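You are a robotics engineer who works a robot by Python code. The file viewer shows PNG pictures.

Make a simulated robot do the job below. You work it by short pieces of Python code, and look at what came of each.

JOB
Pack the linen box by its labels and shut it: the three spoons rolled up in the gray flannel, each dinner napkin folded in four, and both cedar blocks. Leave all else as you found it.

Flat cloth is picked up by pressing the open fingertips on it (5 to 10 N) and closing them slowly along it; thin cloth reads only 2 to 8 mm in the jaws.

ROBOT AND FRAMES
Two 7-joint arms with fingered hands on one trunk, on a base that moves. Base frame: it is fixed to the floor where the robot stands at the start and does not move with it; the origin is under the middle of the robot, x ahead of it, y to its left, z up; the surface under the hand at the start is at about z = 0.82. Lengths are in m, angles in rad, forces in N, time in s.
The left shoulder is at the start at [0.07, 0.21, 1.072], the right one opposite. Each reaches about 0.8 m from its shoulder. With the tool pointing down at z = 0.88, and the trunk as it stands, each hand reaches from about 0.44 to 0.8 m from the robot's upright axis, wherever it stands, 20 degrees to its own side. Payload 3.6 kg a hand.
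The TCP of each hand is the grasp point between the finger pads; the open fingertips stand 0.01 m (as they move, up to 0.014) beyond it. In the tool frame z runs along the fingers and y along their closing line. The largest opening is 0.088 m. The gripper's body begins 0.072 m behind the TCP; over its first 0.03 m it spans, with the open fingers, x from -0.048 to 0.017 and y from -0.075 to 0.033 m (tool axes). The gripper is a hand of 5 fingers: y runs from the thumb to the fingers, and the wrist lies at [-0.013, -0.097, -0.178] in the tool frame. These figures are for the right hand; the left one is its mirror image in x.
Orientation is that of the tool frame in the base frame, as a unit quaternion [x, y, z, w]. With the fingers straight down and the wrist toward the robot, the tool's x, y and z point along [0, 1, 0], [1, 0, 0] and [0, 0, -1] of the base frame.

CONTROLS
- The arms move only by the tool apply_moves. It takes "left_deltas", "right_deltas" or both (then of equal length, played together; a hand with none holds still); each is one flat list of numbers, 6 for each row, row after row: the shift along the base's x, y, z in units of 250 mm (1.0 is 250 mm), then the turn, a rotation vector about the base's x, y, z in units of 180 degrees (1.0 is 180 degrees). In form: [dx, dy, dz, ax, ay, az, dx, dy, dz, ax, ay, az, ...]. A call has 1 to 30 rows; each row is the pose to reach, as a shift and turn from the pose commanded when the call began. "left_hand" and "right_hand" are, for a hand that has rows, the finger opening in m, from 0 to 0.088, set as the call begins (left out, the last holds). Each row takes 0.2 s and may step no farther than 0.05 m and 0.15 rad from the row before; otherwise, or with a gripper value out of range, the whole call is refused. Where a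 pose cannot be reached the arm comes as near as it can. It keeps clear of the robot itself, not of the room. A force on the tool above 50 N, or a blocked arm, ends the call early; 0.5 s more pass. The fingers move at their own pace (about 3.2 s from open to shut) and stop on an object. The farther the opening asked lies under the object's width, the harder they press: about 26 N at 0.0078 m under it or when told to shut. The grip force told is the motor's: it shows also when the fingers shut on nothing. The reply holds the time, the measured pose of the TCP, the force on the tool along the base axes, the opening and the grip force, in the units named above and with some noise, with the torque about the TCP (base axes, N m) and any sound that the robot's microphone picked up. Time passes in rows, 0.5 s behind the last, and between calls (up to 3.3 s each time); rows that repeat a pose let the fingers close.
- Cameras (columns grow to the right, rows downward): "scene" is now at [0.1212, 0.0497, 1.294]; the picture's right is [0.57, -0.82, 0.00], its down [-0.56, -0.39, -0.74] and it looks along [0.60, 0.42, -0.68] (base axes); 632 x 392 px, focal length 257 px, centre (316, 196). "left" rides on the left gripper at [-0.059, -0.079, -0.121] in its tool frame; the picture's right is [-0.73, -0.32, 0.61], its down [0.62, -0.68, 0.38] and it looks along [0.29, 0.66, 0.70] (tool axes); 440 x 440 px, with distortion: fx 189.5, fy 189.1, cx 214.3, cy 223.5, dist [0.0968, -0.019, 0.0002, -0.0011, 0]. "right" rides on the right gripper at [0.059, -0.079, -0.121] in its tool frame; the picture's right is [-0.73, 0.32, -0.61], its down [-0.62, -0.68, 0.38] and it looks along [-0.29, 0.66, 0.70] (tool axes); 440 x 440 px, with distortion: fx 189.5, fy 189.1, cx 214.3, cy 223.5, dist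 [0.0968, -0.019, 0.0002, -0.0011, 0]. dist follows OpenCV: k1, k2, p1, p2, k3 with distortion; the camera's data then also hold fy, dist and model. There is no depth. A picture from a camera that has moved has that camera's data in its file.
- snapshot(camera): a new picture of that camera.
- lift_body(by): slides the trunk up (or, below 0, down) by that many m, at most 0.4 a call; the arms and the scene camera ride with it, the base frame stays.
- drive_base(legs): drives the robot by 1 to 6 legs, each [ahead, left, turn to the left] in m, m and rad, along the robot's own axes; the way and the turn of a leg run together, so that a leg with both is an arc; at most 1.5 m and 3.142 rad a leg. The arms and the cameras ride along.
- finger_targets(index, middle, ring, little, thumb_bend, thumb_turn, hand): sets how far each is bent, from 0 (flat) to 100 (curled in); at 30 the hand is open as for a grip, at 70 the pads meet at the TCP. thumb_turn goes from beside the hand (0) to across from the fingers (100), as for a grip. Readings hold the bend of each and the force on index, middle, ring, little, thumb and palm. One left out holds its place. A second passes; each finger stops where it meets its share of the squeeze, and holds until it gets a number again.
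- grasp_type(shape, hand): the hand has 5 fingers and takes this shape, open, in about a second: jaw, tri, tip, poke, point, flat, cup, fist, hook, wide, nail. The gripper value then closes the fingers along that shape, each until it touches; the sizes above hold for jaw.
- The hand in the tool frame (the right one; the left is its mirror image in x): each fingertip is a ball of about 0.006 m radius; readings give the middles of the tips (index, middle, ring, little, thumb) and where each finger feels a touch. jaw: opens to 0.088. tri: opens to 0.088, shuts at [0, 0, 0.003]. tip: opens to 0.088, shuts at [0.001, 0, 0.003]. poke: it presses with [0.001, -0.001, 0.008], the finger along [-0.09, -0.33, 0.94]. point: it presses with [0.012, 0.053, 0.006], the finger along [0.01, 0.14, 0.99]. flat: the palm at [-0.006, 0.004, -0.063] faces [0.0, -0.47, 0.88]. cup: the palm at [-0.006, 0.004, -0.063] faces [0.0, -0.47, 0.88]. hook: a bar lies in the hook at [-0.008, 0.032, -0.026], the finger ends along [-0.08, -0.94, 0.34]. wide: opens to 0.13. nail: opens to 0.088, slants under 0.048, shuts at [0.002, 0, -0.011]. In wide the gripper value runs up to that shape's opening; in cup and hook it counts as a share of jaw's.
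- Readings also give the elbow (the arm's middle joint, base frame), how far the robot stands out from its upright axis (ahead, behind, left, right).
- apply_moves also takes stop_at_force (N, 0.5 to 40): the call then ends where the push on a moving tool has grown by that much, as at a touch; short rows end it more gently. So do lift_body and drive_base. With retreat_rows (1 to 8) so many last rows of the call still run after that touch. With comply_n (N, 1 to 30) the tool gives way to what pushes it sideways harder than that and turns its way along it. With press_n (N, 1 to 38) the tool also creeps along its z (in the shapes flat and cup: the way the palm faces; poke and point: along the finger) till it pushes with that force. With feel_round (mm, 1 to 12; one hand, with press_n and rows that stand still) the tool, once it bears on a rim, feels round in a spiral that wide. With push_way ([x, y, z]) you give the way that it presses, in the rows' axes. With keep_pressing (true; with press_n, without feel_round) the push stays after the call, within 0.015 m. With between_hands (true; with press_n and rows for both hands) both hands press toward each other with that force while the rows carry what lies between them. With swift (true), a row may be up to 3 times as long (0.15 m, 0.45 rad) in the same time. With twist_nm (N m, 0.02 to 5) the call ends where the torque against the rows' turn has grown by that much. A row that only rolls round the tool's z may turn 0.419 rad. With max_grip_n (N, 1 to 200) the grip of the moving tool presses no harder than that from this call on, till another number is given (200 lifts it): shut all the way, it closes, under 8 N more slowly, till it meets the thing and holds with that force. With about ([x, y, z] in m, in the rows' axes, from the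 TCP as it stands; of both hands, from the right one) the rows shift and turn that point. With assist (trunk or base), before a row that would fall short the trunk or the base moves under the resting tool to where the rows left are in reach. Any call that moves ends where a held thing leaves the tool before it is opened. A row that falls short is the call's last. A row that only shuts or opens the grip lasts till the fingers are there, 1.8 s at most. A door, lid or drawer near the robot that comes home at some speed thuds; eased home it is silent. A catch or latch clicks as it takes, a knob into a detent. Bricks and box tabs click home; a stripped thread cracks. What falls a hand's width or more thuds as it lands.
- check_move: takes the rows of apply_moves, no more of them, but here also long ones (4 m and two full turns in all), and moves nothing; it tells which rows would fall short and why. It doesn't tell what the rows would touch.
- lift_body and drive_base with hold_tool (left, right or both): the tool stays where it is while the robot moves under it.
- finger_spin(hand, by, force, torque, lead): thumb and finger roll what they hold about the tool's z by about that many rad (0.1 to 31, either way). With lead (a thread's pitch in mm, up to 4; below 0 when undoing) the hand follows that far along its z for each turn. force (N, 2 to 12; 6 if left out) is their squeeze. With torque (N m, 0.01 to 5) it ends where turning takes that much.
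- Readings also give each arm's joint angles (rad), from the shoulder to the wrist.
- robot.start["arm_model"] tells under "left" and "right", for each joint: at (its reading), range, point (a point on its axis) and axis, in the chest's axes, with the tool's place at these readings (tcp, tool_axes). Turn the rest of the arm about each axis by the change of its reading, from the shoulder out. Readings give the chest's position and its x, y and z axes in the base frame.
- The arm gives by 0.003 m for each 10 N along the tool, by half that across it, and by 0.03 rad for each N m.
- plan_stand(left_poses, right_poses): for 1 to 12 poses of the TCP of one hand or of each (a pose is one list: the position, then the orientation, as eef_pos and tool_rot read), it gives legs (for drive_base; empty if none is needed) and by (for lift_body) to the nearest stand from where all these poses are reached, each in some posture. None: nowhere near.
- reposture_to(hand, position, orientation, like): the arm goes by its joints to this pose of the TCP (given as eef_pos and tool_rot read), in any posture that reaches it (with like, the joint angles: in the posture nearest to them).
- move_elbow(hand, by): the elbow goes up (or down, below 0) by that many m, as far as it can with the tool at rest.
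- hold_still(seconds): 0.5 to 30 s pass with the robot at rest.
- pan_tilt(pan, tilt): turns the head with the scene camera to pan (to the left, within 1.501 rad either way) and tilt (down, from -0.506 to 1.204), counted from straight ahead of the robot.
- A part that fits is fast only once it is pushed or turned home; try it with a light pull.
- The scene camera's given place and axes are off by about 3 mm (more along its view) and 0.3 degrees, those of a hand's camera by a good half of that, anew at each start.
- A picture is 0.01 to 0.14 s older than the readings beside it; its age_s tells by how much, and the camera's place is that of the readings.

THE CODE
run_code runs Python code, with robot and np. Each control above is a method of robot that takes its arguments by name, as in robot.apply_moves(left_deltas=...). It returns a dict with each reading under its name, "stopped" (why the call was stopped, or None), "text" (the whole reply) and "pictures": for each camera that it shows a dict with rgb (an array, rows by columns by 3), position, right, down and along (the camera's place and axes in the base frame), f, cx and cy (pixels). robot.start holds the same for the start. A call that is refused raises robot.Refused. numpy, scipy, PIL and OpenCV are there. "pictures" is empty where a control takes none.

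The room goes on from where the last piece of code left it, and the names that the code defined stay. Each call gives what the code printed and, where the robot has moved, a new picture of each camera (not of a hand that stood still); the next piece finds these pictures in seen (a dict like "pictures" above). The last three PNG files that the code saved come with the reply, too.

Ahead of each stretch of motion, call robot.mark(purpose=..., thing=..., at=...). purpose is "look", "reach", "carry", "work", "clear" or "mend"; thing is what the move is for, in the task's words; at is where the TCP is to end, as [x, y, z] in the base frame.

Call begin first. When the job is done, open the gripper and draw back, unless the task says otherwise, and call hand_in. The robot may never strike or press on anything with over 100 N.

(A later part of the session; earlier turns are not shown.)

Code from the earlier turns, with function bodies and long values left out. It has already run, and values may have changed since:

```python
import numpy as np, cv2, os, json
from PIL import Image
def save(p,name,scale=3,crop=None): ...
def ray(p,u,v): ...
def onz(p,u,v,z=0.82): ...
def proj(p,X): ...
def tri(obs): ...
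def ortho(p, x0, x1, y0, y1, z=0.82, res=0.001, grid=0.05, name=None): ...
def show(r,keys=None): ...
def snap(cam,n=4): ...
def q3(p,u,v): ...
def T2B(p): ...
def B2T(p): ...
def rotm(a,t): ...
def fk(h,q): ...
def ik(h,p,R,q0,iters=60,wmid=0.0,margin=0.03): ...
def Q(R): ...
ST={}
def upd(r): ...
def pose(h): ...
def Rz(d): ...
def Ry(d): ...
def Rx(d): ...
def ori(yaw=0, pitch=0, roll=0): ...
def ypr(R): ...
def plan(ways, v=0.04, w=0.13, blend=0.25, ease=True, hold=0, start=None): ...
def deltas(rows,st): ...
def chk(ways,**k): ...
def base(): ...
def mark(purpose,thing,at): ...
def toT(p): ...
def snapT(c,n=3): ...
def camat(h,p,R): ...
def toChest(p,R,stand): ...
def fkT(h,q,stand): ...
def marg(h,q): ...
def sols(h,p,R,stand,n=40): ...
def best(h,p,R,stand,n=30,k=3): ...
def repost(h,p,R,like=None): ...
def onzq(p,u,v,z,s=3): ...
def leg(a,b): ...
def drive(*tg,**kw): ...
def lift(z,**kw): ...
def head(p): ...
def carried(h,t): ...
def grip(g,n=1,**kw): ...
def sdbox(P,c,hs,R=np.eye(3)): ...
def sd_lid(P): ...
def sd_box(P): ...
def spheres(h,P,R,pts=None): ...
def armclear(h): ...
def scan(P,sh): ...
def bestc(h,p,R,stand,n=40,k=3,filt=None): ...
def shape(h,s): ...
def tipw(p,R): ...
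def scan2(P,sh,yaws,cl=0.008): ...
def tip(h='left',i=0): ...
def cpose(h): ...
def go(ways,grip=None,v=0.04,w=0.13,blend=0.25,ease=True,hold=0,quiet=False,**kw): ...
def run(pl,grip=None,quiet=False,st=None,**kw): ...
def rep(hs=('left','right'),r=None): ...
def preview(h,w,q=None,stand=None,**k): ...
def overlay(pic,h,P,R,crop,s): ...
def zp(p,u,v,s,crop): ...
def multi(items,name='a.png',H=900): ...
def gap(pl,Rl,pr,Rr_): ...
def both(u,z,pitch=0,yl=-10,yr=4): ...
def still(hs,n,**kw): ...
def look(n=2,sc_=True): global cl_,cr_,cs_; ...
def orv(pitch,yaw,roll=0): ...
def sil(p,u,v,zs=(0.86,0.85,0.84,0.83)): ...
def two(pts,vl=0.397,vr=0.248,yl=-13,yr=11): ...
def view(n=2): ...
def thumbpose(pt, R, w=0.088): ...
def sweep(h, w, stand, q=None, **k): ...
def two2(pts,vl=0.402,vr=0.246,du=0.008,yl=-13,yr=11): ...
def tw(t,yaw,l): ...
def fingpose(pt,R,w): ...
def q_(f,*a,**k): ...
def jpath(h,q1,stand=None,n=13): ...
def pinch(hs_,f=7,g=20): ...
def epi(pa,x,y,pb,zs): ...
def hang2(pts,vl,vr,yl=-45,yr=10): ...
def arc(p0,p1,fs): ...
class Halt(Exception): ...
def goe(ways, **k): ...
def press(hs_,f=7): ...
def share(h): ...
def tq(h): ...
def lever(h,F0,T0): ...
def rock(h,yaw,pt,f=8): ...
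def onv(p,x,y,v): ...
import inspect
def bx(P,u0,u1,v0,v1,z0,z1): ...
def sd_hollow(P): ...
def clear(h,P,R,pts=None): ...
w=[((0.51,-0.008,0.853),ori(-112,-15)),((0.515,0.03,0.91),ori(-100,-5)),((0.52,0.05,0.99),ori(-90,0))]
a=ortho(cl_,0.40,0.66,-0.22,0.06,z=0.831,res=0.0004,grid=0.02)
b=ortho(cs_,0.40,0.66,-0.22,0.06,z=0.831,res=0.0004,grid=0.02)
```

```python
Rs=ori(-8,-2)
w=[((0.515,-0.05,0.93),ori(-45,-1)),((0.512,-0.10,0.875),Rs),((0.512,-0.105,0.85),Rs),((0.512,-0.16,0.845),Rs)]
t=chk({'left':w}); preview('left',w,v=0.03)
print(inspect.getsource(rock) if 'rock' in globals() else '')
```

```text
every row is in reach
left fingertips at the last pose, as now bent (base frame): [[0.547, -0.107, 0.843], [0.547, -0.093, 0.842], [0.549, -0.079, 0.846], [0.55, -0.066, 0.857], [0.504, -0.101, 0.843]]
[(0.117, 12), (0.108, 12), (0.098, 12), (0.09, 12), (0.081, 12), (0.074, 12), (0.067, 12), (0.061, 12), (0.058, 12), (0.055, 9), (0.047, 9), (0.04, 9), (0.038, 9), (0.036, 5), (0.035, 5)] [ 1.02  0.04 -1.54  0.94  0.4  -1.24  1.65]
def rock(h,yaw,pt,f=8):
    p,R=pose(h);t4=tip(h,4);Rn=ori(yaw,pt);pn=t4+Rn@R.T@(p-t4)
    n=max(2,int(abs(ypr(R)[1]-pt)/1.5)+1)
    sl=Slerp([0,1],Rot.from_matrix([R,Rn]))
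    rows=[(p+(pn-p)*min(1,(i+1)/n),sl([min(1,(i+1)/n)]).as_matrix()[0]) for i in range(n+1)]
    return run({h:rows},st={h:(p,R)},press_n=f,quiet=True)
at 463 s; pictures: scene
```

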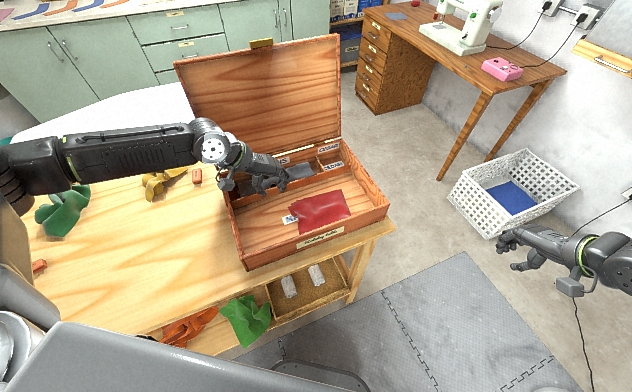

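```python
Rs=ori(-15,-2)
w=[((0.515,-0.05,0.93),ori(-45,-1)),((0.510,-0.10,0.875),Rs),((0.510,-0.108,0.846),Rs)]
mark('reach','red dinner napkin',w[-1][0])
r=goe({'left':w},grip={'left':0.07},v=[0.04,0.03,0.015],w=0.13)
mark('work','red dinner napkin',(0.512,-0.128,0.84))
press('left',3)
p=pose('left')[0]
r=go({'left':[(p+[0.001,-0.02,0],Rs)]},v=0.005,press_n=3)
look(5)
a=ortho(cl_,0.40,0.66,-0.24,0.04,z=0.831,res=0.0004,grid=0.02);b=ortho(cs_,0.40,0.66,-0.24,0.04,z=0.831,res=0.0004,grid=0.02)
Image.fromarray(np.hstack([a,b])).save('a.png')
```

```text
t 465.8 stopped None 
left [ 0.5083 -0.1086  0.8464] ypr [-14.6  -1.8   0.4] F [ 0.2 -0.   0.8] w 0.0704 gf 0.1 ff [0.0, 0.0, 0.0, 0.1, 0.1, 0.0] q [0.98, 0.28, -1.55, 1.3, 0.34, -1.28, 1.65] el [0.42 0.21 1.11]
t 469.4 stopped None 
left [ 0.5091 -0.1083  0.84  ] ypr [-14.7  -1.8   0.4] F [0.5 0.1 2.2] w 0.0704 gf 0.1 ff [0.0, 0.1, 0.1, 0.0, 0.0, 0.0] q [0.97, 0.27, -1.55, 1.27, 0.34, -1.26, 1.64] el [0.42 0.21 1.11]
t 471.2 stopped None 
left [ 0.5091 -0.1284  0.8401] ypr [-15.3  -2.1  -0. ] F [0.7 1.2 2.1] w 0.0714 gf 0.1 ff [0.1, 0.1, 0.0, 0.0, 0.0, 0.0] q [0.98, 0.21, -1.54, 1.19, 0.34, -1.23, 1.62] el [0.41 0.19 1.11]
at 471 s; pictures: scene, left, a.png
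```

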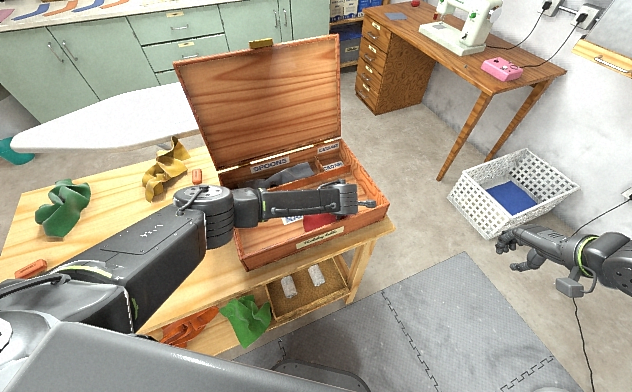

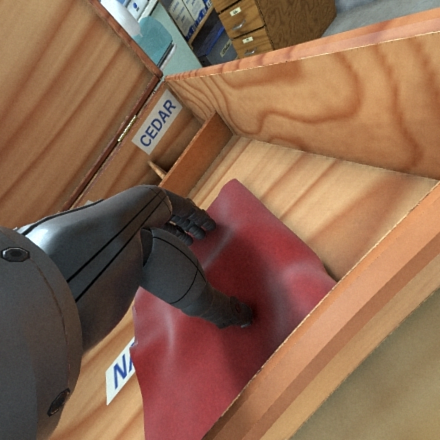

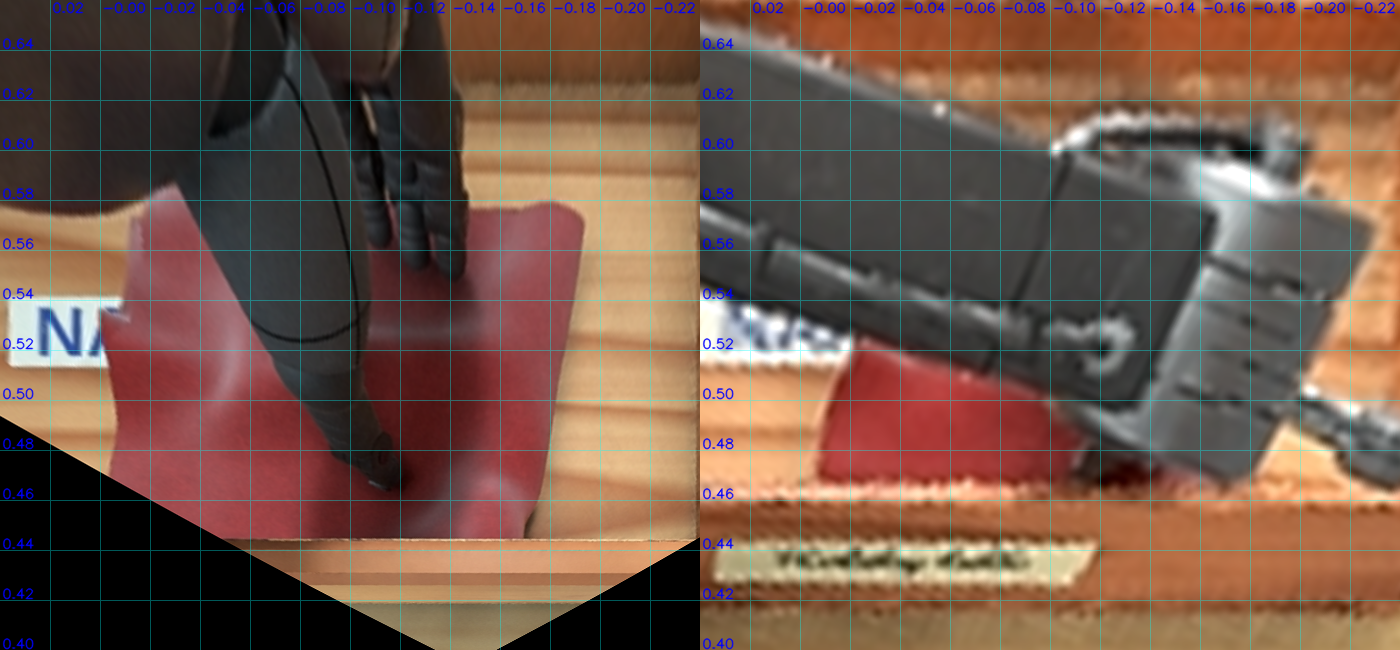

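```python
p=pose('left')[0]
mark('work','red dinner napkin',p+[0.004,-0.018,0])
r=go({'left':[(p+[0.004,-0.018,0],ori(-13,-2))]},v=0.006,press_n=3)
look(5)
a=ortho(cl_,0.40,0.66,-0.26,0.02,z=0.831,res=0.0004,grid=0.02);b=ortho(cs_,0.40,0.66,-0.26,0.02,z=0.831,res=0.0004,grid=0.02)
Image.fromarray(np.hstack([a,b])).save('a.png')
```

```text
t 472.9 stopped None 
left [ 0.5128 -0.1468  0.8404] ypr [-13.   -1.9   0.1] F [0.3 0.7 2. ] w 0.0607 gf 1.1 ff [0.0, 0.0, 0.0, 0.1, 0.1, 0.0] q [0.99, 0.12, -1.52, 1.05, 0.35, -1.22, 1.61] el [0.4  0.17 1.11]
at 473 s; pictures: scene, left, a.png
```

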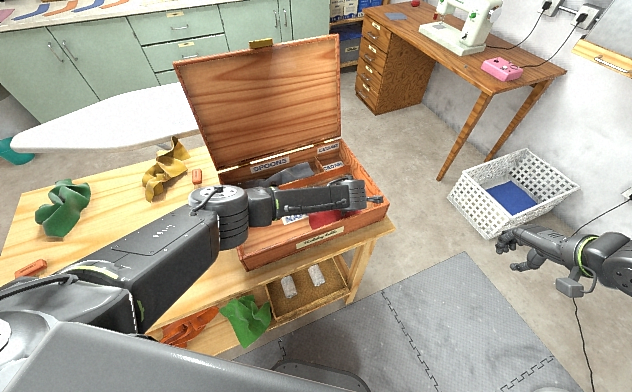

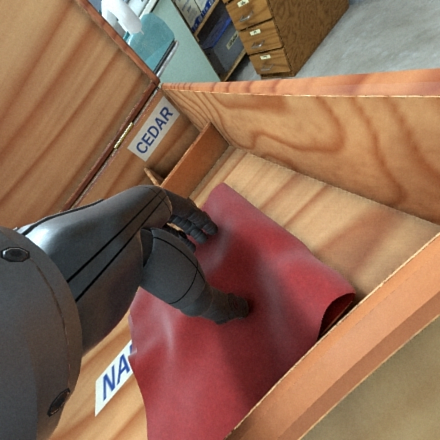

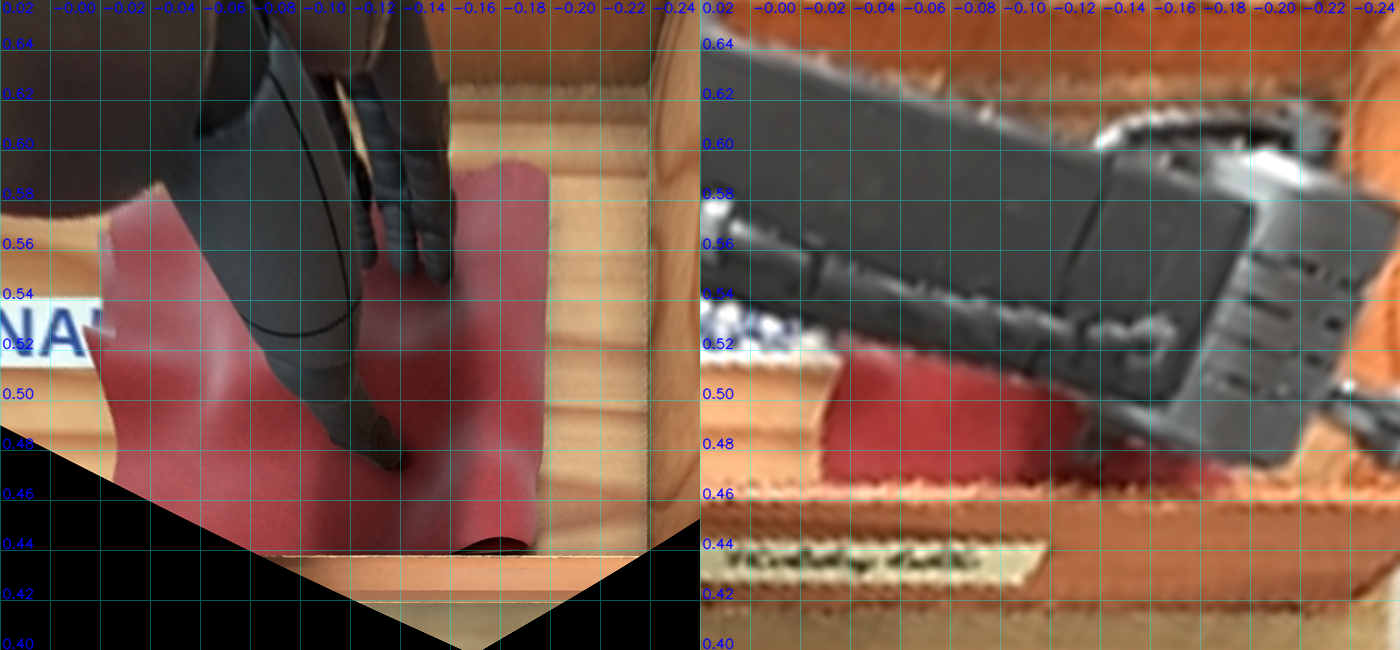

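```python
p=pose('left')[0]
w=[(p+[0.003,-0.028,0],ori(-16,-2))]
preview('left',w,v=0.008)
mark('work','red dinner napkin',w[0][0])
r=go({'left':w},v=0.008,press_n=3)
p=pose('left')[0]
w=[(p+[0,0.0,0.03],ori(-16,-2)),((0.51,-0.11,0.95),ori(-35,0)),((0.50,0.02,1.02),ori(-60,0))]
preview('left',w);t=chk({'left':w})
mark('clear','red dinner napkin',w[-1][0])
r=goe({'left':w},grip={'left':0.07},v=[0.02,0.04,0.045],w=0.12)
look(5)
a=ortho(cl_,0.40,0.66,-0.26,0.02,z=0.833,res=0.0004,grid=0.02);b=ortho(cs_,0.40,0.66,-0.26,0.02,z=0.833,res=0.0004,grid=0.02)
Image.fromarray(np.hstack([a,b])).save('a.png')
```

```text
[(0.034, 5), (0.034, 5), (0.035, 5), (0.036, 5), (0.036, 5)] [ 1.01  0.02 -1.52  0.87  0.39 -1.11  1.52]
t 474.4 stopped None 
left [ 0.5152 -0.1756  0.8402] ypr [-15.7  -1.7   0.1] F [0.2 0.9 1.3] w 0.0606 gf 1.0 ff [0.0, 0.0, 0.1, 0.0, 0.1, 0.1] q [1.0, 0.02, -1.51, 0.87, 0.37, -1.12, 1.53] el [0.38 0.14 1.11]
[(0.042, 9), (0.052, 9), (0.057, 12), (0.067, 12), (0.08, 12), (0.092, 12), (0.105, 12), (0.119, 12), (0.127, 12)] [ 1.23  1.01 -1.45  2.07  0.92 -1.    0.75]
every row is in reach
left fingertips at the last pose, as now bent (base frame): [[0.512, 0.046, 1.017], [0.523, 0.054, 1.017], [0.531, 0.067, 1.019], [0.543, 0.073, 1.029], [0.474, 0.107, 1.016]]
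t 476.7 stopped None 
left [0.5009 0.02   1.0191] ypr [-60.1  -0.3  -0.5] F [ 0.2 -0.1  0. ] w 0.0712 gf 0.0 ff [0.0, 0.0, 0.0, 0.1, 0.0, 0.0] q [1.23, 1.01, -1.46, 2.08, 0.89, -0.99, 0.77] el [0.46 0.4  1.22]
at 477 s; pictures: scene, left, a.png
```

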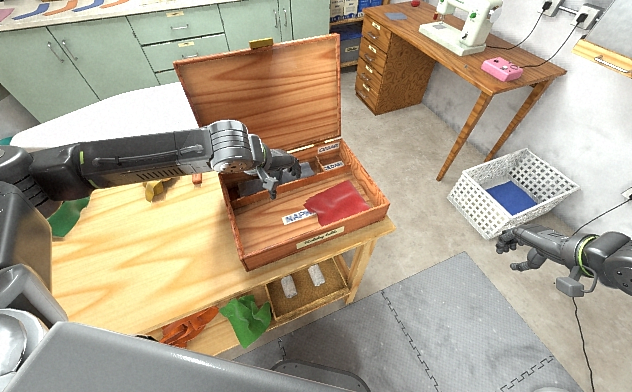

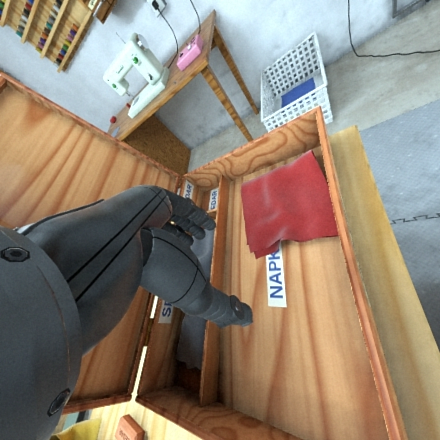

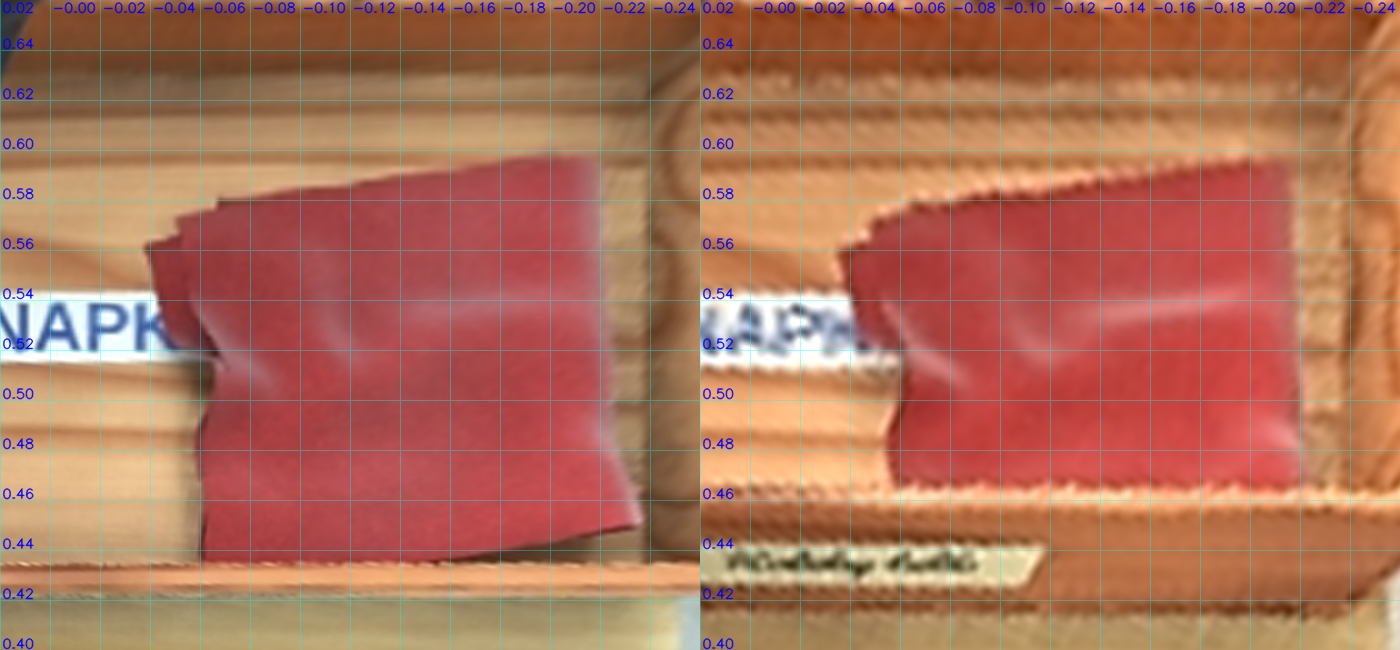

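```python
ql=np.array(ST['left_joint angles']);qr=np.array(ST['right_joint angles'])
for su,cz in [(0.0,1.285),(0.05,1.285),(0.10,1.285),(0.05,1.22),(0.10,1.22)]:
    stand=(su,0.66,0,cz);print('stand',stand)
    w=[((su+0.5,0.82,1.02),ori(-60,0)),((0.68,0.67,0.93),ori(-10,0)),((0.745,0.66,0.835),ori(-10,-2))]
    print('  pick L',sweep('left',w,stand,q=ql))
    W=hang2([(0.44,1.21,0),(0.42,1.122,0),(0.46,1.083,0),(0.61,0.953,0),(0.52,0.93,-5),(0.45,0.84,-10)],0.785,0.541)
    for h,q in (('left',ql),('right',qr)):
        st0=((su+0.5,0.82,1.02),ori(-60,0)) if h=='left' else ((su+0.42,0.336,1.0),ori(25,0))
        print('  fold',h,sweep(h,[st0]+W[h],stand,q=q))
```

```text
stand (0.0, 0.66, 0, 1.285)
  pick L (np.float64(0.0793), np.float64(0.03), np.float64(0.441), array([ 1.08, -0.22, -2.09,  0.06,  1.74, -0.41,  0.32]))
  fold left (np.float64(0.0001), np.float64(0.24), np.float64(0.578), array([ 0.79,  0.89, -1.54,  1.87,  0.28, -0.56,  0.71]))
  fold right (np.float64(0.0001), np.float64(0.03), np.float64(0.175), array([ 1.06,  0.72, -1.96,  1.93, -0.05, -1.08,  1.74]))
stand (0.05, 0.66, 0, 1.285)
  pick L (np.float64(0.0256), np.float64(0.16), np.float64(0.425), array([ 1.18, -0.15, -2.22,  0.34,  1.49, -0.41,  0.73]))
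  fold left (np.float64(0.0), np.float64(0.05), np.float64(0.578), array([ 0.71,  0.96, -1.56,  2.02,  0.09, -0.62,  0.84]))
  fold right (np.float64(0.0122), np.float64(0.03), np.float64(0.174), array([ 1.22,  0.66, -2.27,  2.07, -0.12, -1.23,  2.  ]))
stand (0.1, 0.66, 0, 1.285)
  pick L (np.float64(0.0001), np.float64(0.36), np.float64(0.419), array([ 1.05,  0.05, -1.57,  0.75,  0.63, -0.68,  0.97]))
  fold left (np.float64(0.0271), np.float64(0.03), np.float64(0.578), array([ 0.72,  1.01, -1.7 ,  2.15, -0.12, -0.7 ,  1.03]))
  fold right (np.float64(0.0396), np.float64(0.03), np.float64(0.174), array([ 1.23,  0.61, -2.41,  2.18, -0.18, -1.38,  2.11]))
stand (0.05, 0.66, 0, 1.22)
  pick L (np.float64(0.0001), np.float64(0.34), np.float64(0.419), array([ 1.19, -0.06, -1.55,  0.5 ,  0.93, -0.67,  0.67]))
  fold left (np.float64(0.0), np.float64(0.11), np.float64(0.578), array([ 0.89,  1.04, -1.62,  2.21,  0.25, -0.73,  0.82]))
  fold right (np.float64(0.0019), np.float64(0.03), np.float64(0.174), array([ 1.34,  0.74, -2.21,  2.26,  0.01, -1.29,  1.89]))
stand (0.1, 0.66, 0, 1.22)
  pick L (np.float64(0.0001), np.float64(0.28), np.float64(0.419), array([ 1.18,  0.17, -1.6 ,  1.02,  0.69, -0.84,  1.03]))
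  fold left (np.float64(0.0159), np.float64(0.03), np.float64(0.578), array([ 0.86,  1.1 , -1.7 ,  2.35,  0.06, -0.8 ,  0.94]))
  fold right (np.float64(0.0291), np.float64(0.03), np.float64(0.137), array([ 0.73,  0.9 , -1.67,  2.38, -0.17, -1.38,  1.51]))
at 477 s; pictures: none, as the robot has not moved
```

```python
mark('reach','green dinner napkin',(0.596,0.80,1.02))
r=drive((0.03,0.46,0),(0.10,0.64,0))
head((0.78,0.60,0.82))
look(5)
a=ortho(cs_,0.55,1.0,0.2,0.82,z=0.83,res=0.0005,grid=0.05)
Image.fromarray(a).save('a.png')
multi([(cs_,(0,0,632,392),2.4)],'b.png')
```

```text
t 480.4 stopped None 
left [0.597  0.8065 1.0188] ypr [-25.1  -0.3  -0.6] F [ 0.4 -0.   0.3] w 0.0712 gf 0.1 ff [0.0, 0.1, 0.0, 0.0, 0.0, 0.1] q [1.23, 1.01, -1.46, 2.09, 0.9, -0.99, 0.77] el [0.35 1.1  1.22]
right [0.5223 0.3218 1.0002] ypr [25.1 -0.1 -0.1] F [ 0.2  0.4 -0.2] w 0.0227 gf 0.0 ff [0.0, 0.1, 0.1, 0.1, 0.0, 0.1] q [0.6, 1.59, -0.99, 2.19, 1.13, -0.62, 0.35] el [0.2  0.13 1.27]
base [0.099 0.642 0.777 1.283]
at 482 s; pictures: scene, right, left, a.png, b.png
```

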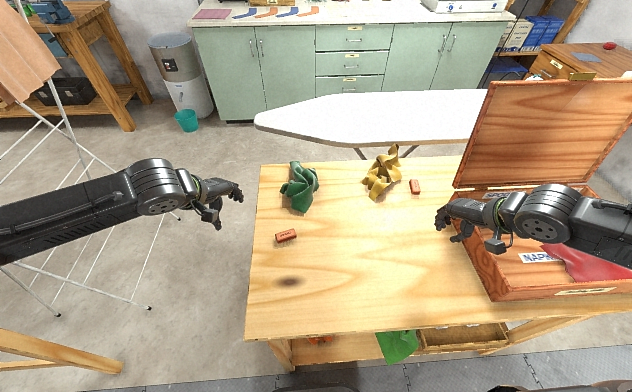

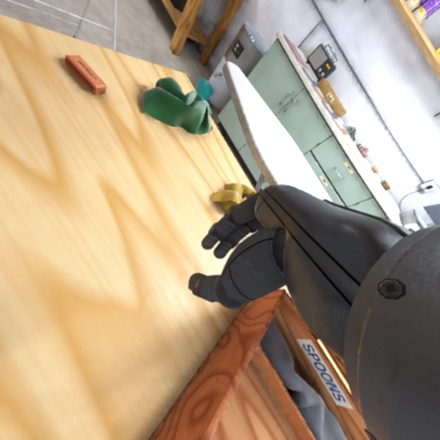

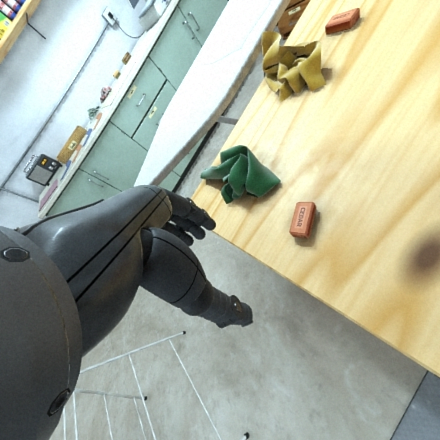

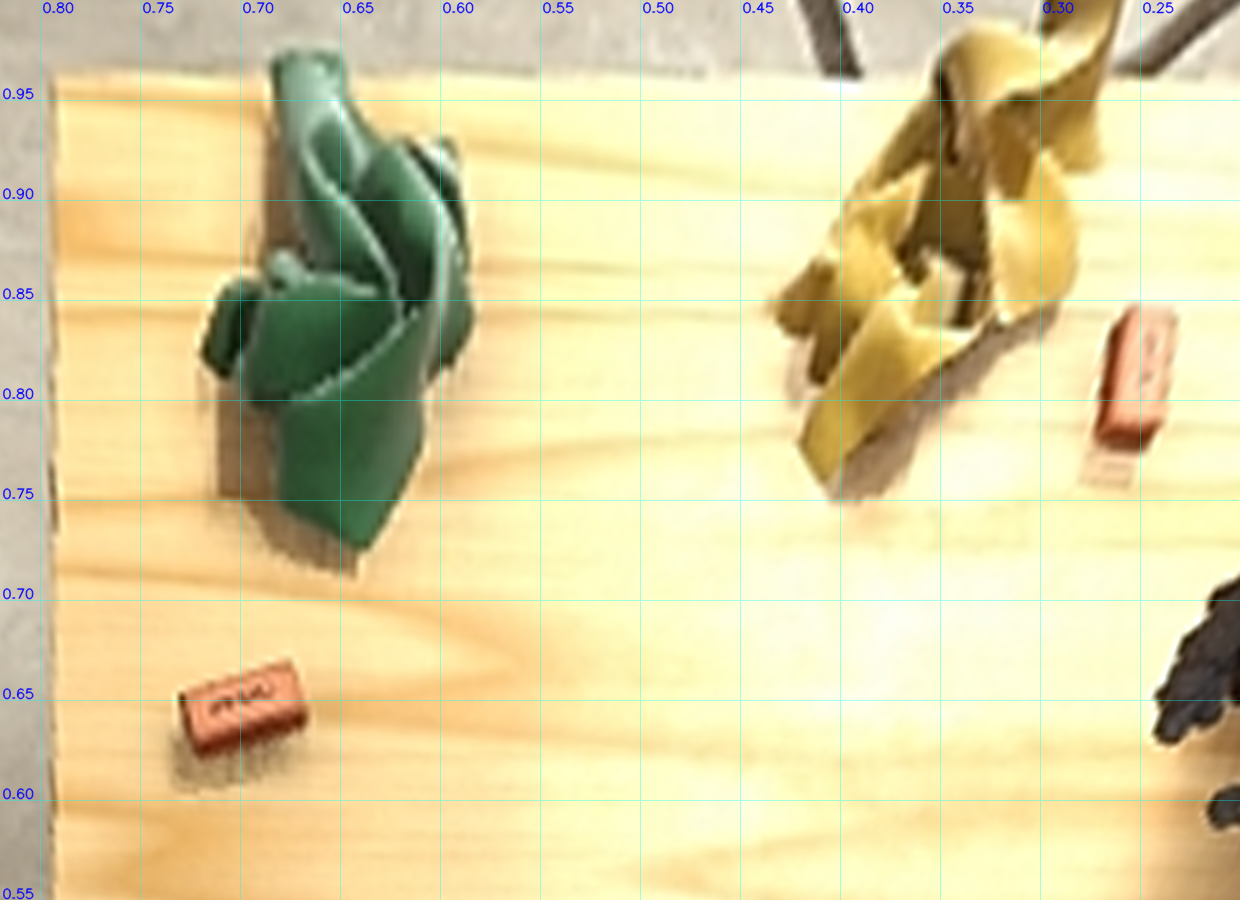

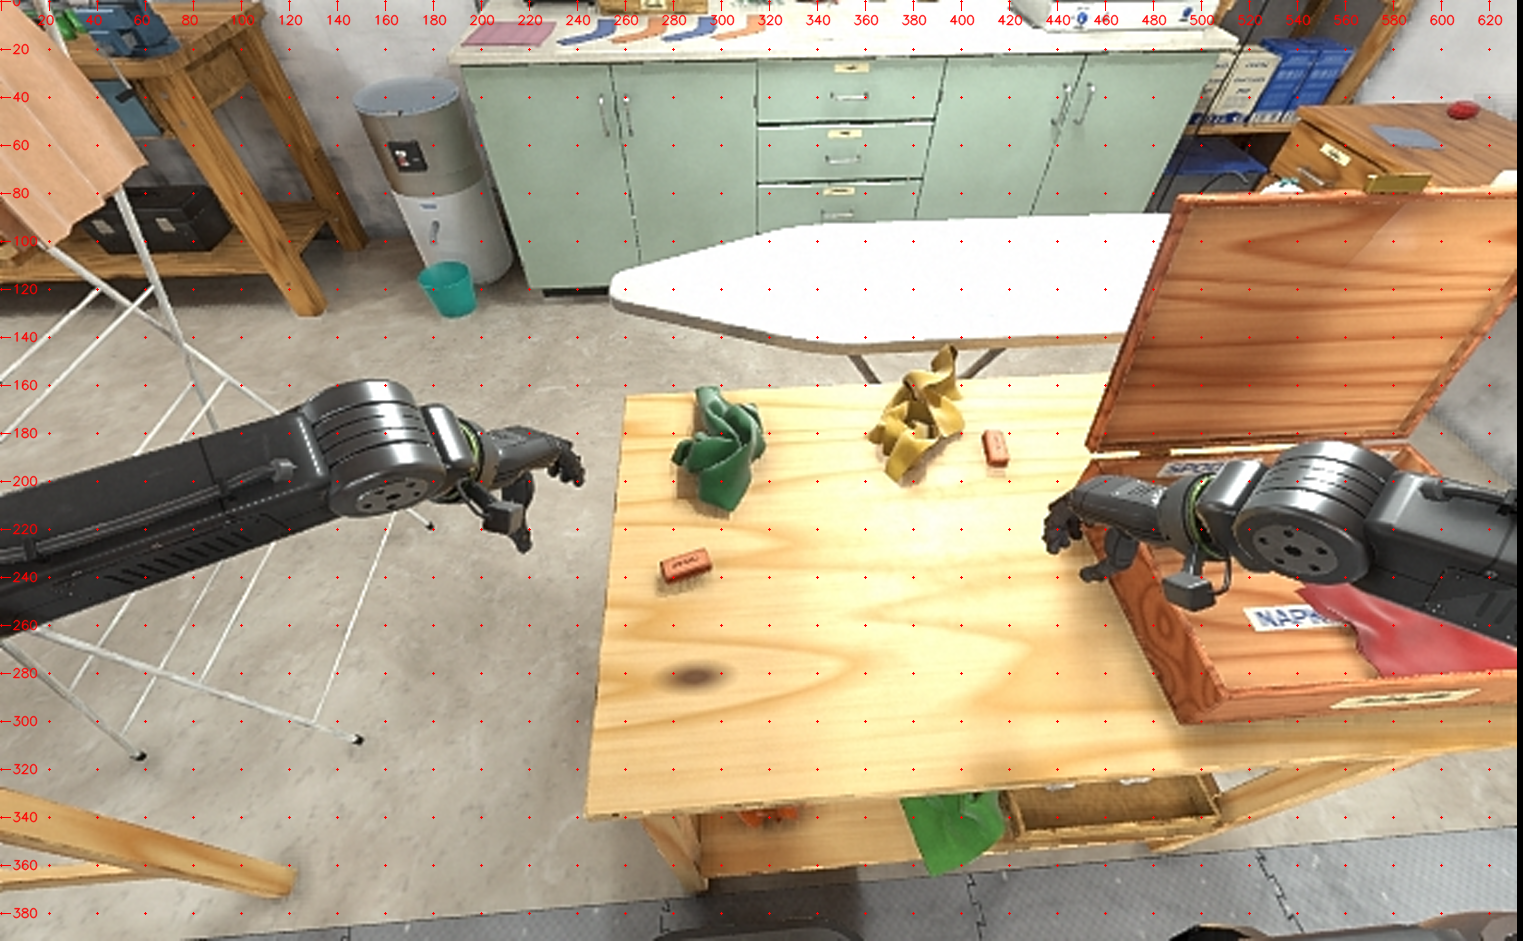

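```python
look(8)
multi([(cs_,(270,150,330,220),11),(cl_,(190,130,300,220),8)],'a.png')
multi([(cr_,(130,65,230,150),9)],'b.png')
```

```text
at 482 s; pictures: a.png, b.png
```

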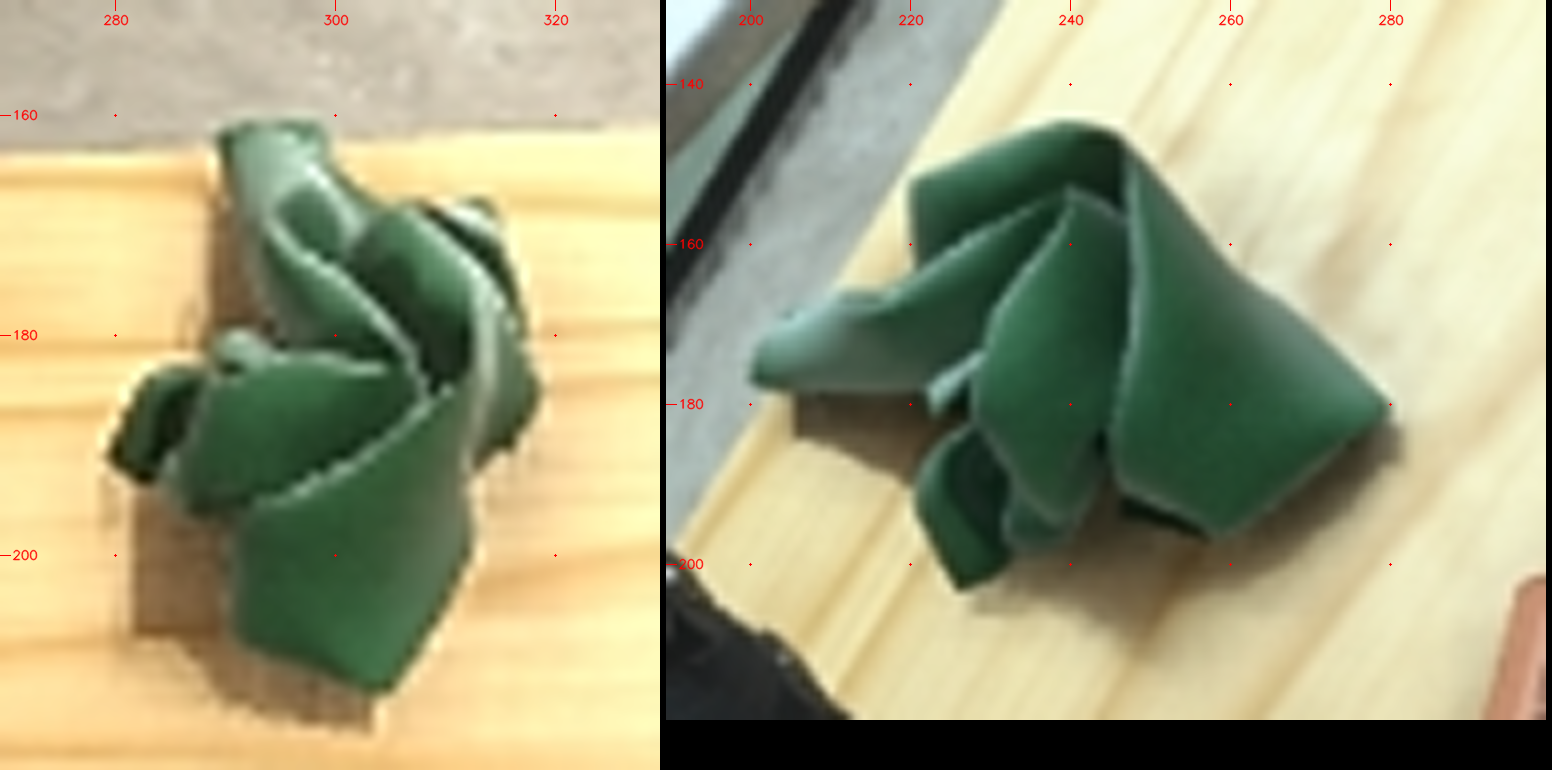

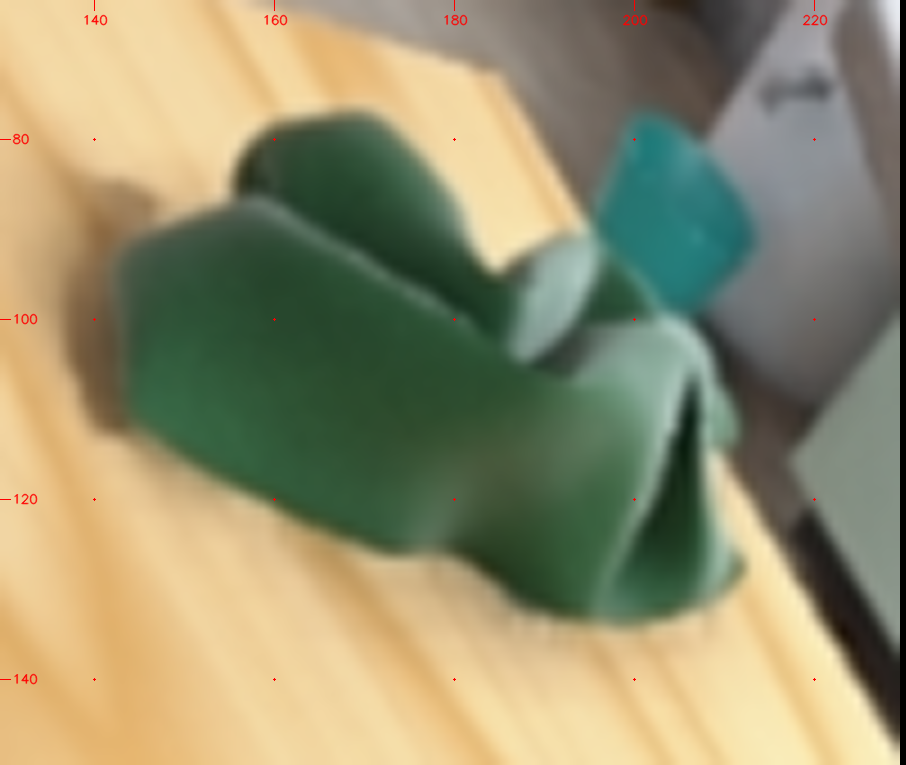

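```python
print('near tip',tri([(cs_,304,212),(cl_,280,181),(cr_,144,111)]))
print('near-left',tri([(cs_,291,207),(cl_,258,196),(cr_,143,93)]))
print('left tip',tri([(cs_,279,191),(cl_,226,203)]))
print('left top',tri([(cs_,284,183),(cl_,221,189)]))
print('far tip',tri([(cs_,289.5,162),(cl_,200,177)]))
print('small',tri([(cs_,290,183),(cl_,223,180)]))
print('peak',tri([(cs_,308,168),(cl_,245,145),(cr_,205,102)]))
stand=base()
for p,R in [((0.78,0.80,0.92),ori(-70,0)),((0.80,0.80,0.90),ori(-80,-10)),((0.76,0.78,0.90),ori(-60,-15))]:
    print(p,sweep('left',[pose('left'),(p,R)],stand))
```

```text
near tip (array([0.7288, 0.6371, 0.8263]), [0.002548604558449149, 0.0018165961757822264, 0.0010264938002382663])
near-left (array([0.7523, 0.6802, 0.8293]), [0.0008662127108690207, 0.000545290583625083, 0.0003496880813836103])
left tip (array([0.8211, 0.7206, 0.8325]), [1.2929582304108223e-05, 1.2929582304299354e-05])
left top (array([0.8314, 0.701 , 0.8596]), [0.0001478504460315151, 0.00014785044603182643])
far tip (array([0.9534, 0.6836, 0.8438]), [0.0008320952980273349, 0.000832095298027403])
small (array([0.8265, 0.6819, 0.8682]), [0.003546238779861817, 0.0035462387798618285])
peak (array([0.8338, 0.606 , 0.897 ]), [0.021257892734340963, 0.0257258745248536, 0.009359908073801831])
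(0.78, 0.8, 0.92) (np.float64(0.0214), np.float64(0.06), np.float64(0.581), array([ 1.25,  0.1 , -1.29,  0.1 ,  1.98, -1.13, -1.49]))
(0.8, 0.8, 0.9) (np.float64(0.0615), np.float64(0.03), np.float64(0.578), array([ 1.2 ,  0.12, -1.18,  0.06,  2.09, -1.23, -1.77]))
(0.76, 0.78, 0.9) (np.float64(0.0001), np.float64(0.43), np.float64(0.577), array([ 1.05,  0.36, -1.2 ,  0.62,  2.08, -0.82, -1.34]))
at 482 s; pictures: none, as the robot has not moved
```

```python
w=[((0.745,0.775,0.905),ori(-58,-18))]
t=chk({'left':w})
mark('reach','green dinner napkin',w[-1][0])
r=goe({'left':w},grip={'left':0.04},v=0.04)
look(8)
multi([(cl_,(170,90,370,290),5)],'a.png')
```

```text
every row is in reach
left fingertips at the last pose, as now bent (base frame): [[0.673, 0.82, 0.915], [0.684, 0.829, 0.915], [0.695, 0.838, 0.918], [0.703, 0.849, 0.93], [0.628, 0.885, 0.889]]
t 483.6 stopped None 
left [0.7449 0.7746 0.9047] ypr [-58.1 -17.9  -0. ] F [-0.  -0.3  0.2] w 0.0403 gf 0.0 ff [0.0, 0.0, 0.0, 0.0, 0.1, 0.1] q [0.97, 0.51, -1.2, 0.93, 2.03, -0.67, -1.2] el [0.41 0.98 1.13]
at 484 s; pictures: scene, left, a.png
```

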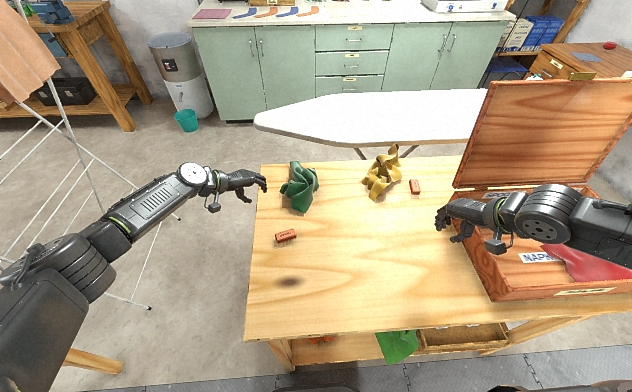

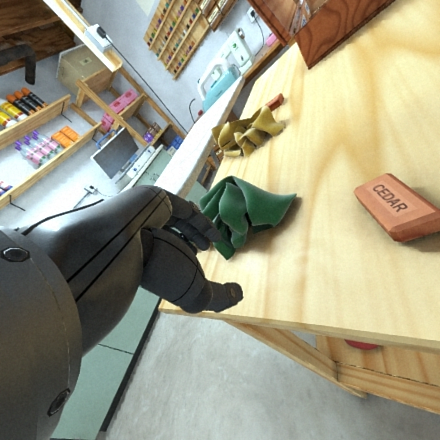

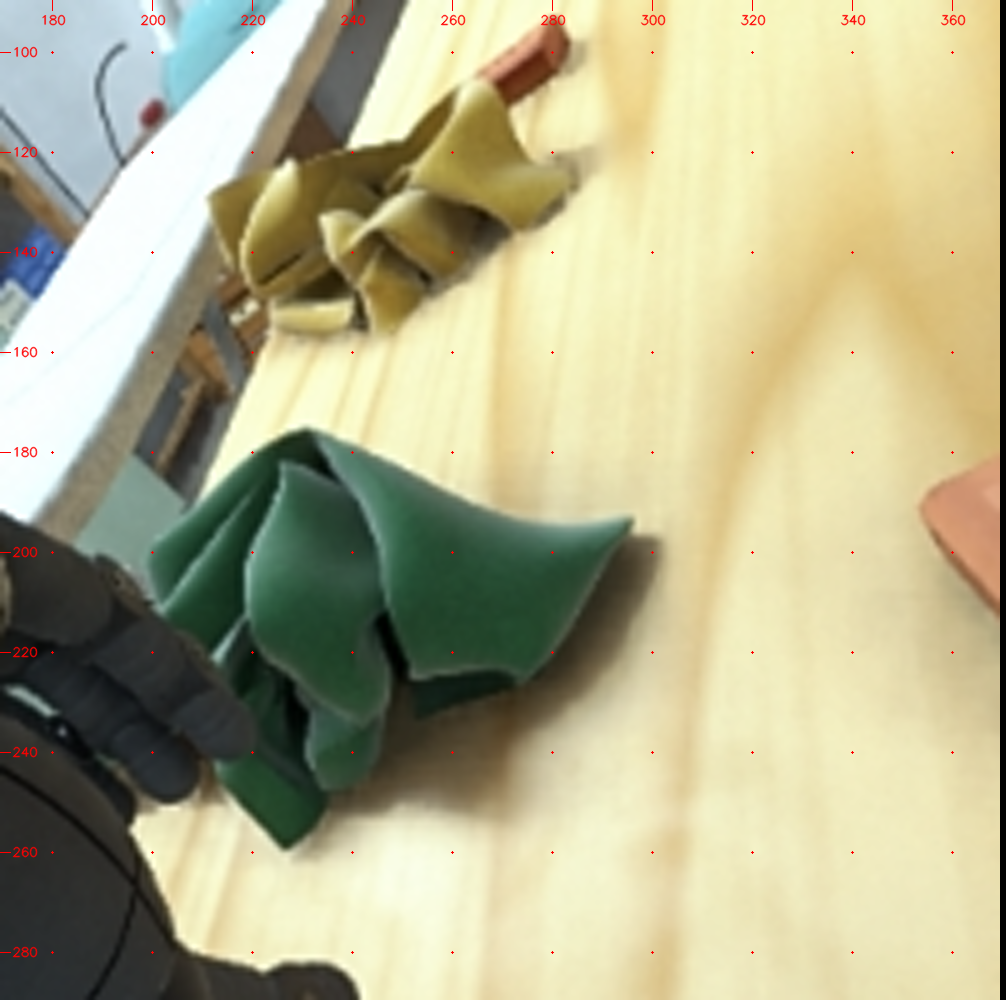

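```python
T,e=tri([(cs_,304,212.3),(cl_,296,193.3),(cr_,144,111)]);print(T,e)
print(tri([(cs_,291,207),(cl_,274,226),(cr_,143,93)]))
print(onz(cr_,160,121,0.823),onz(cs_,312.5,198,0.823))
d=np.array([np.cos(np.radians(12)),np.sin(np.radians(12)),0])
Pg=np.r_[(T+0.029*d)[:2],0.834];Rg=ori(12,-2);print(Pg)
w=[((0.735,0.70,0.91),ori(-20,-8)),(Pg+[-0.004,0,0.045],Rg),(Pg,Rg)]
t=chk({'left':w});preview('left',w)
```

```text
[0.7276 0.6366 0.8279] [0.0024764308171297926, 0.0015209534342691914, 0.0018921067240300978]
(array([0.7536, 0.681 , 0.8278]), [0.0008197882700629282, 0.0004574661225406489, 0.000498576700822187])
[0.7594 0.6159 0.823 ] [0.7898 0.6079 0.823 ]
[0.756  0.6427 0.834 ]
every row is in reach
left fingertips at the last pose, as now bent (base frame): [[0.705, 0.728, 0.832], [0.7, 0.742, 0.832], [0.697, 0.755, 0.835], [0.693, 0.768, 0.845], [0.653, 0.716, 0.831]]
[(0.567, 13), (0.554, 10), (0.541, 10), (0.528, 10), (0.516, 10), (0.49, 2), (0.463, 2), (0.434, 2), (0.406, 2), (0.38, 2), (0.368, 2), (0.367, 2)] [ 1.04 -0.21 -1.48  0.35  0.49 -0.79  1.22]
at 484 s; pictures: scene
```

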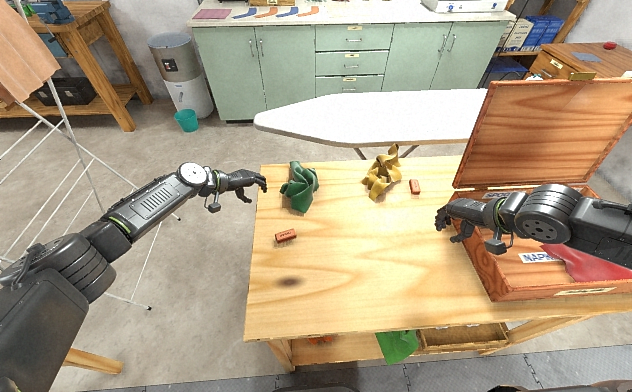

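```python
Rg=ori(8,-2);d=np.array([np.cos(np.radians(8)),np.sin(np.radians(8)),0])
Pg=np.r_[(T+0.028*d)[:2],0.834]
w=[((0.733,0.70,0.91),ori(-20,-8)),(Pg+[-0.006,0.002,0.05],Rg),(Pg+[0,0,0.022],Rg)]
mark('reach','green dinner napkin',Pg)
r=goe({'left':w},grip={'left':0.03},v=[0.035,0.035,0.02])
look(6)
multi([(cl_,(150,150,350,350),5)],'a.png')
print(Pg,tip('left',4),tip('left',0),tip('left',1))
```

```text
t 487.2 stopped None 
left [0.7558 0.6409 0.8561] ypr [ 8.  -2.2  0.1] F [0.  0.2 0. ] w 0.031 gf 0.1 ff [0.1, 0.0, 0.0, 0.1, 0.0, 0.0] q [1.03, -0.04, -1.42, 0.71, 0.41, -0.93, 1.23] el [0.43 0.81 1.12]
[0.7553 0.6405 0.834 ] [0.7355 0.6381 0.8529] [0.7771 0.6387 0.8534] [0.7758 0.6526 0.8537]
at 487 s; pictures: scene, left, a.png
```

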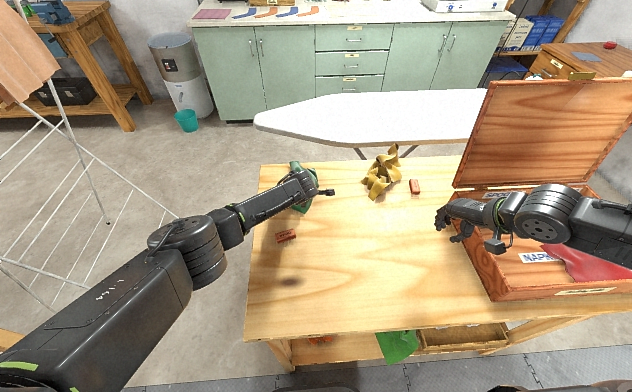

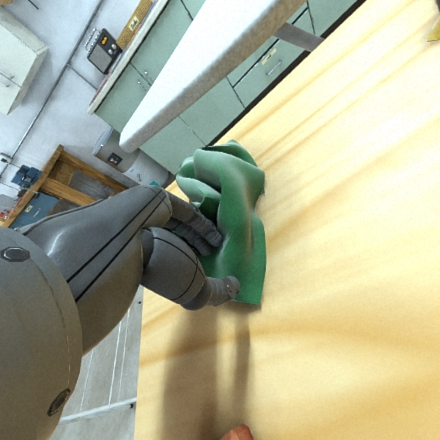

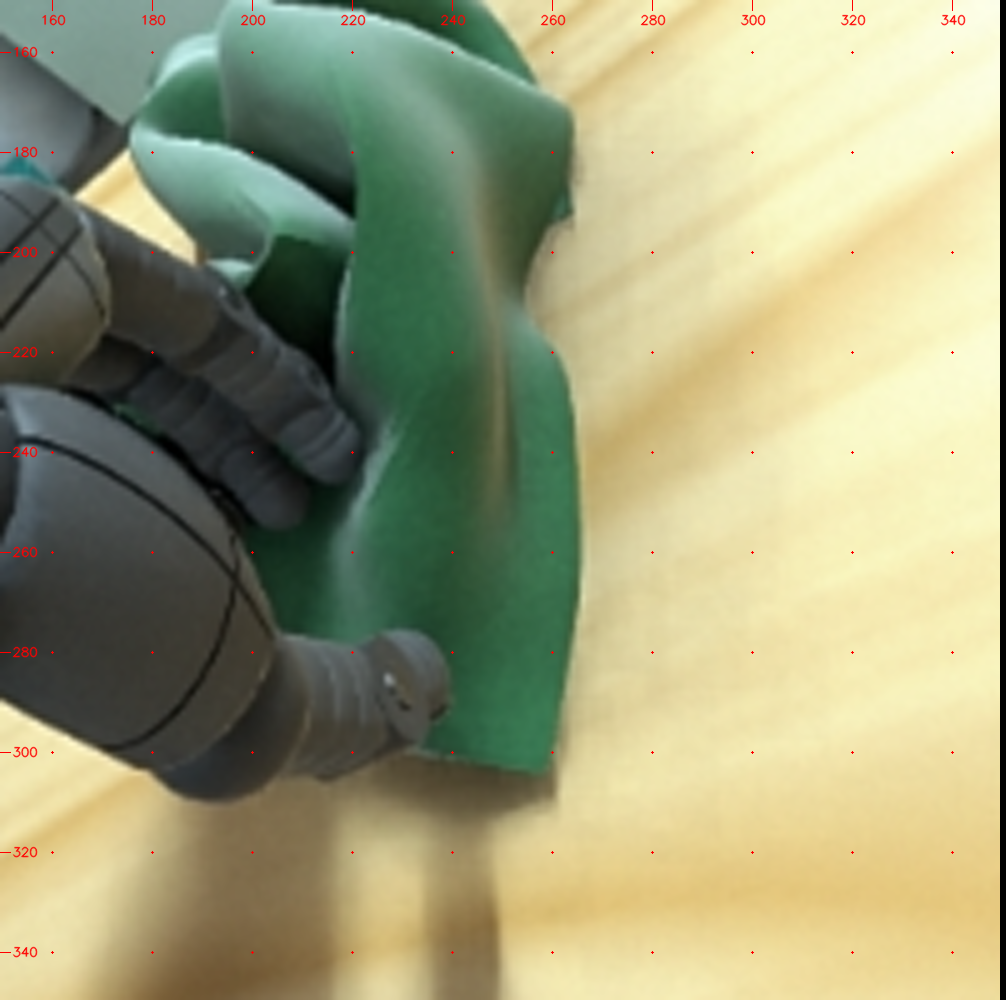

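```python
T2=onz(cl_,259,304,0.826);print(T2,onz(cl_,259,304,0.823),onz(cl_,259,304,0.83))
Pg=np.r_[(T2+0.028*d)[:2],0.8335];print(Pg)
if np.linalg.norm(T2-T)<0.012:
    r=goe({'left':[(Pg,Rg)]},v=0.008)
    mark('work','green dinner napkin',Pg)
    r=pinch('left',f=7,g=12)
    look(4)
    multi([(cl_,(150,150,350,350),5)],'a.png')
```

```text
[0.7233 0.6349 0.826 ] [0.7241 0.6363 0.823 ] [0.7221 0.6332 0.83  ]
[0.751  0.6388 0.8335]
t 488.6 stopped None 
left [0.7512 0.6397 0.834 ] ypr [ 8.  -2.2  0.1] F [0.2 0.2 1.6] w 0.0311 gf 0.0 ff [0.0, 0.0, 0.0, 0.0, 0.1, 0.0] q [1.0, -0.09, -1.43, 0.61, 0.38, -0.86, 1.24] el [0.43 0.8  1.12]
t 489.8 stopped None 
left [0.7511 0.6393 0.832 ] ypr [ 8.  -2.3  0.2] F [0.4 0.4 4.7] w 0.031 gf 0.0 ff [0.0, 0.0, 0.1, 0.0, 0.1, 0.1] q [1.0, -0.1, -1.43, 0.58, 0.38, -0.85, 1.24] el [0.43 0.8  1.12]
t 492.8 stopped None 
left [0.7511 0.6387 0.8321] ypr [ 8.  -2.   0.1] F [-0.2  0.4  6.5] w 0.0 gf 12.3 ff [0.1, 0.0, 0.0, 0.1, 0.0, 0.0] q [1.0, -0.11, -1.42, 0.57, 0.39, -0.85, 1.23] el [0.43 0.79 1.12]
at 493 s; pictures: scene, left, a.png
```

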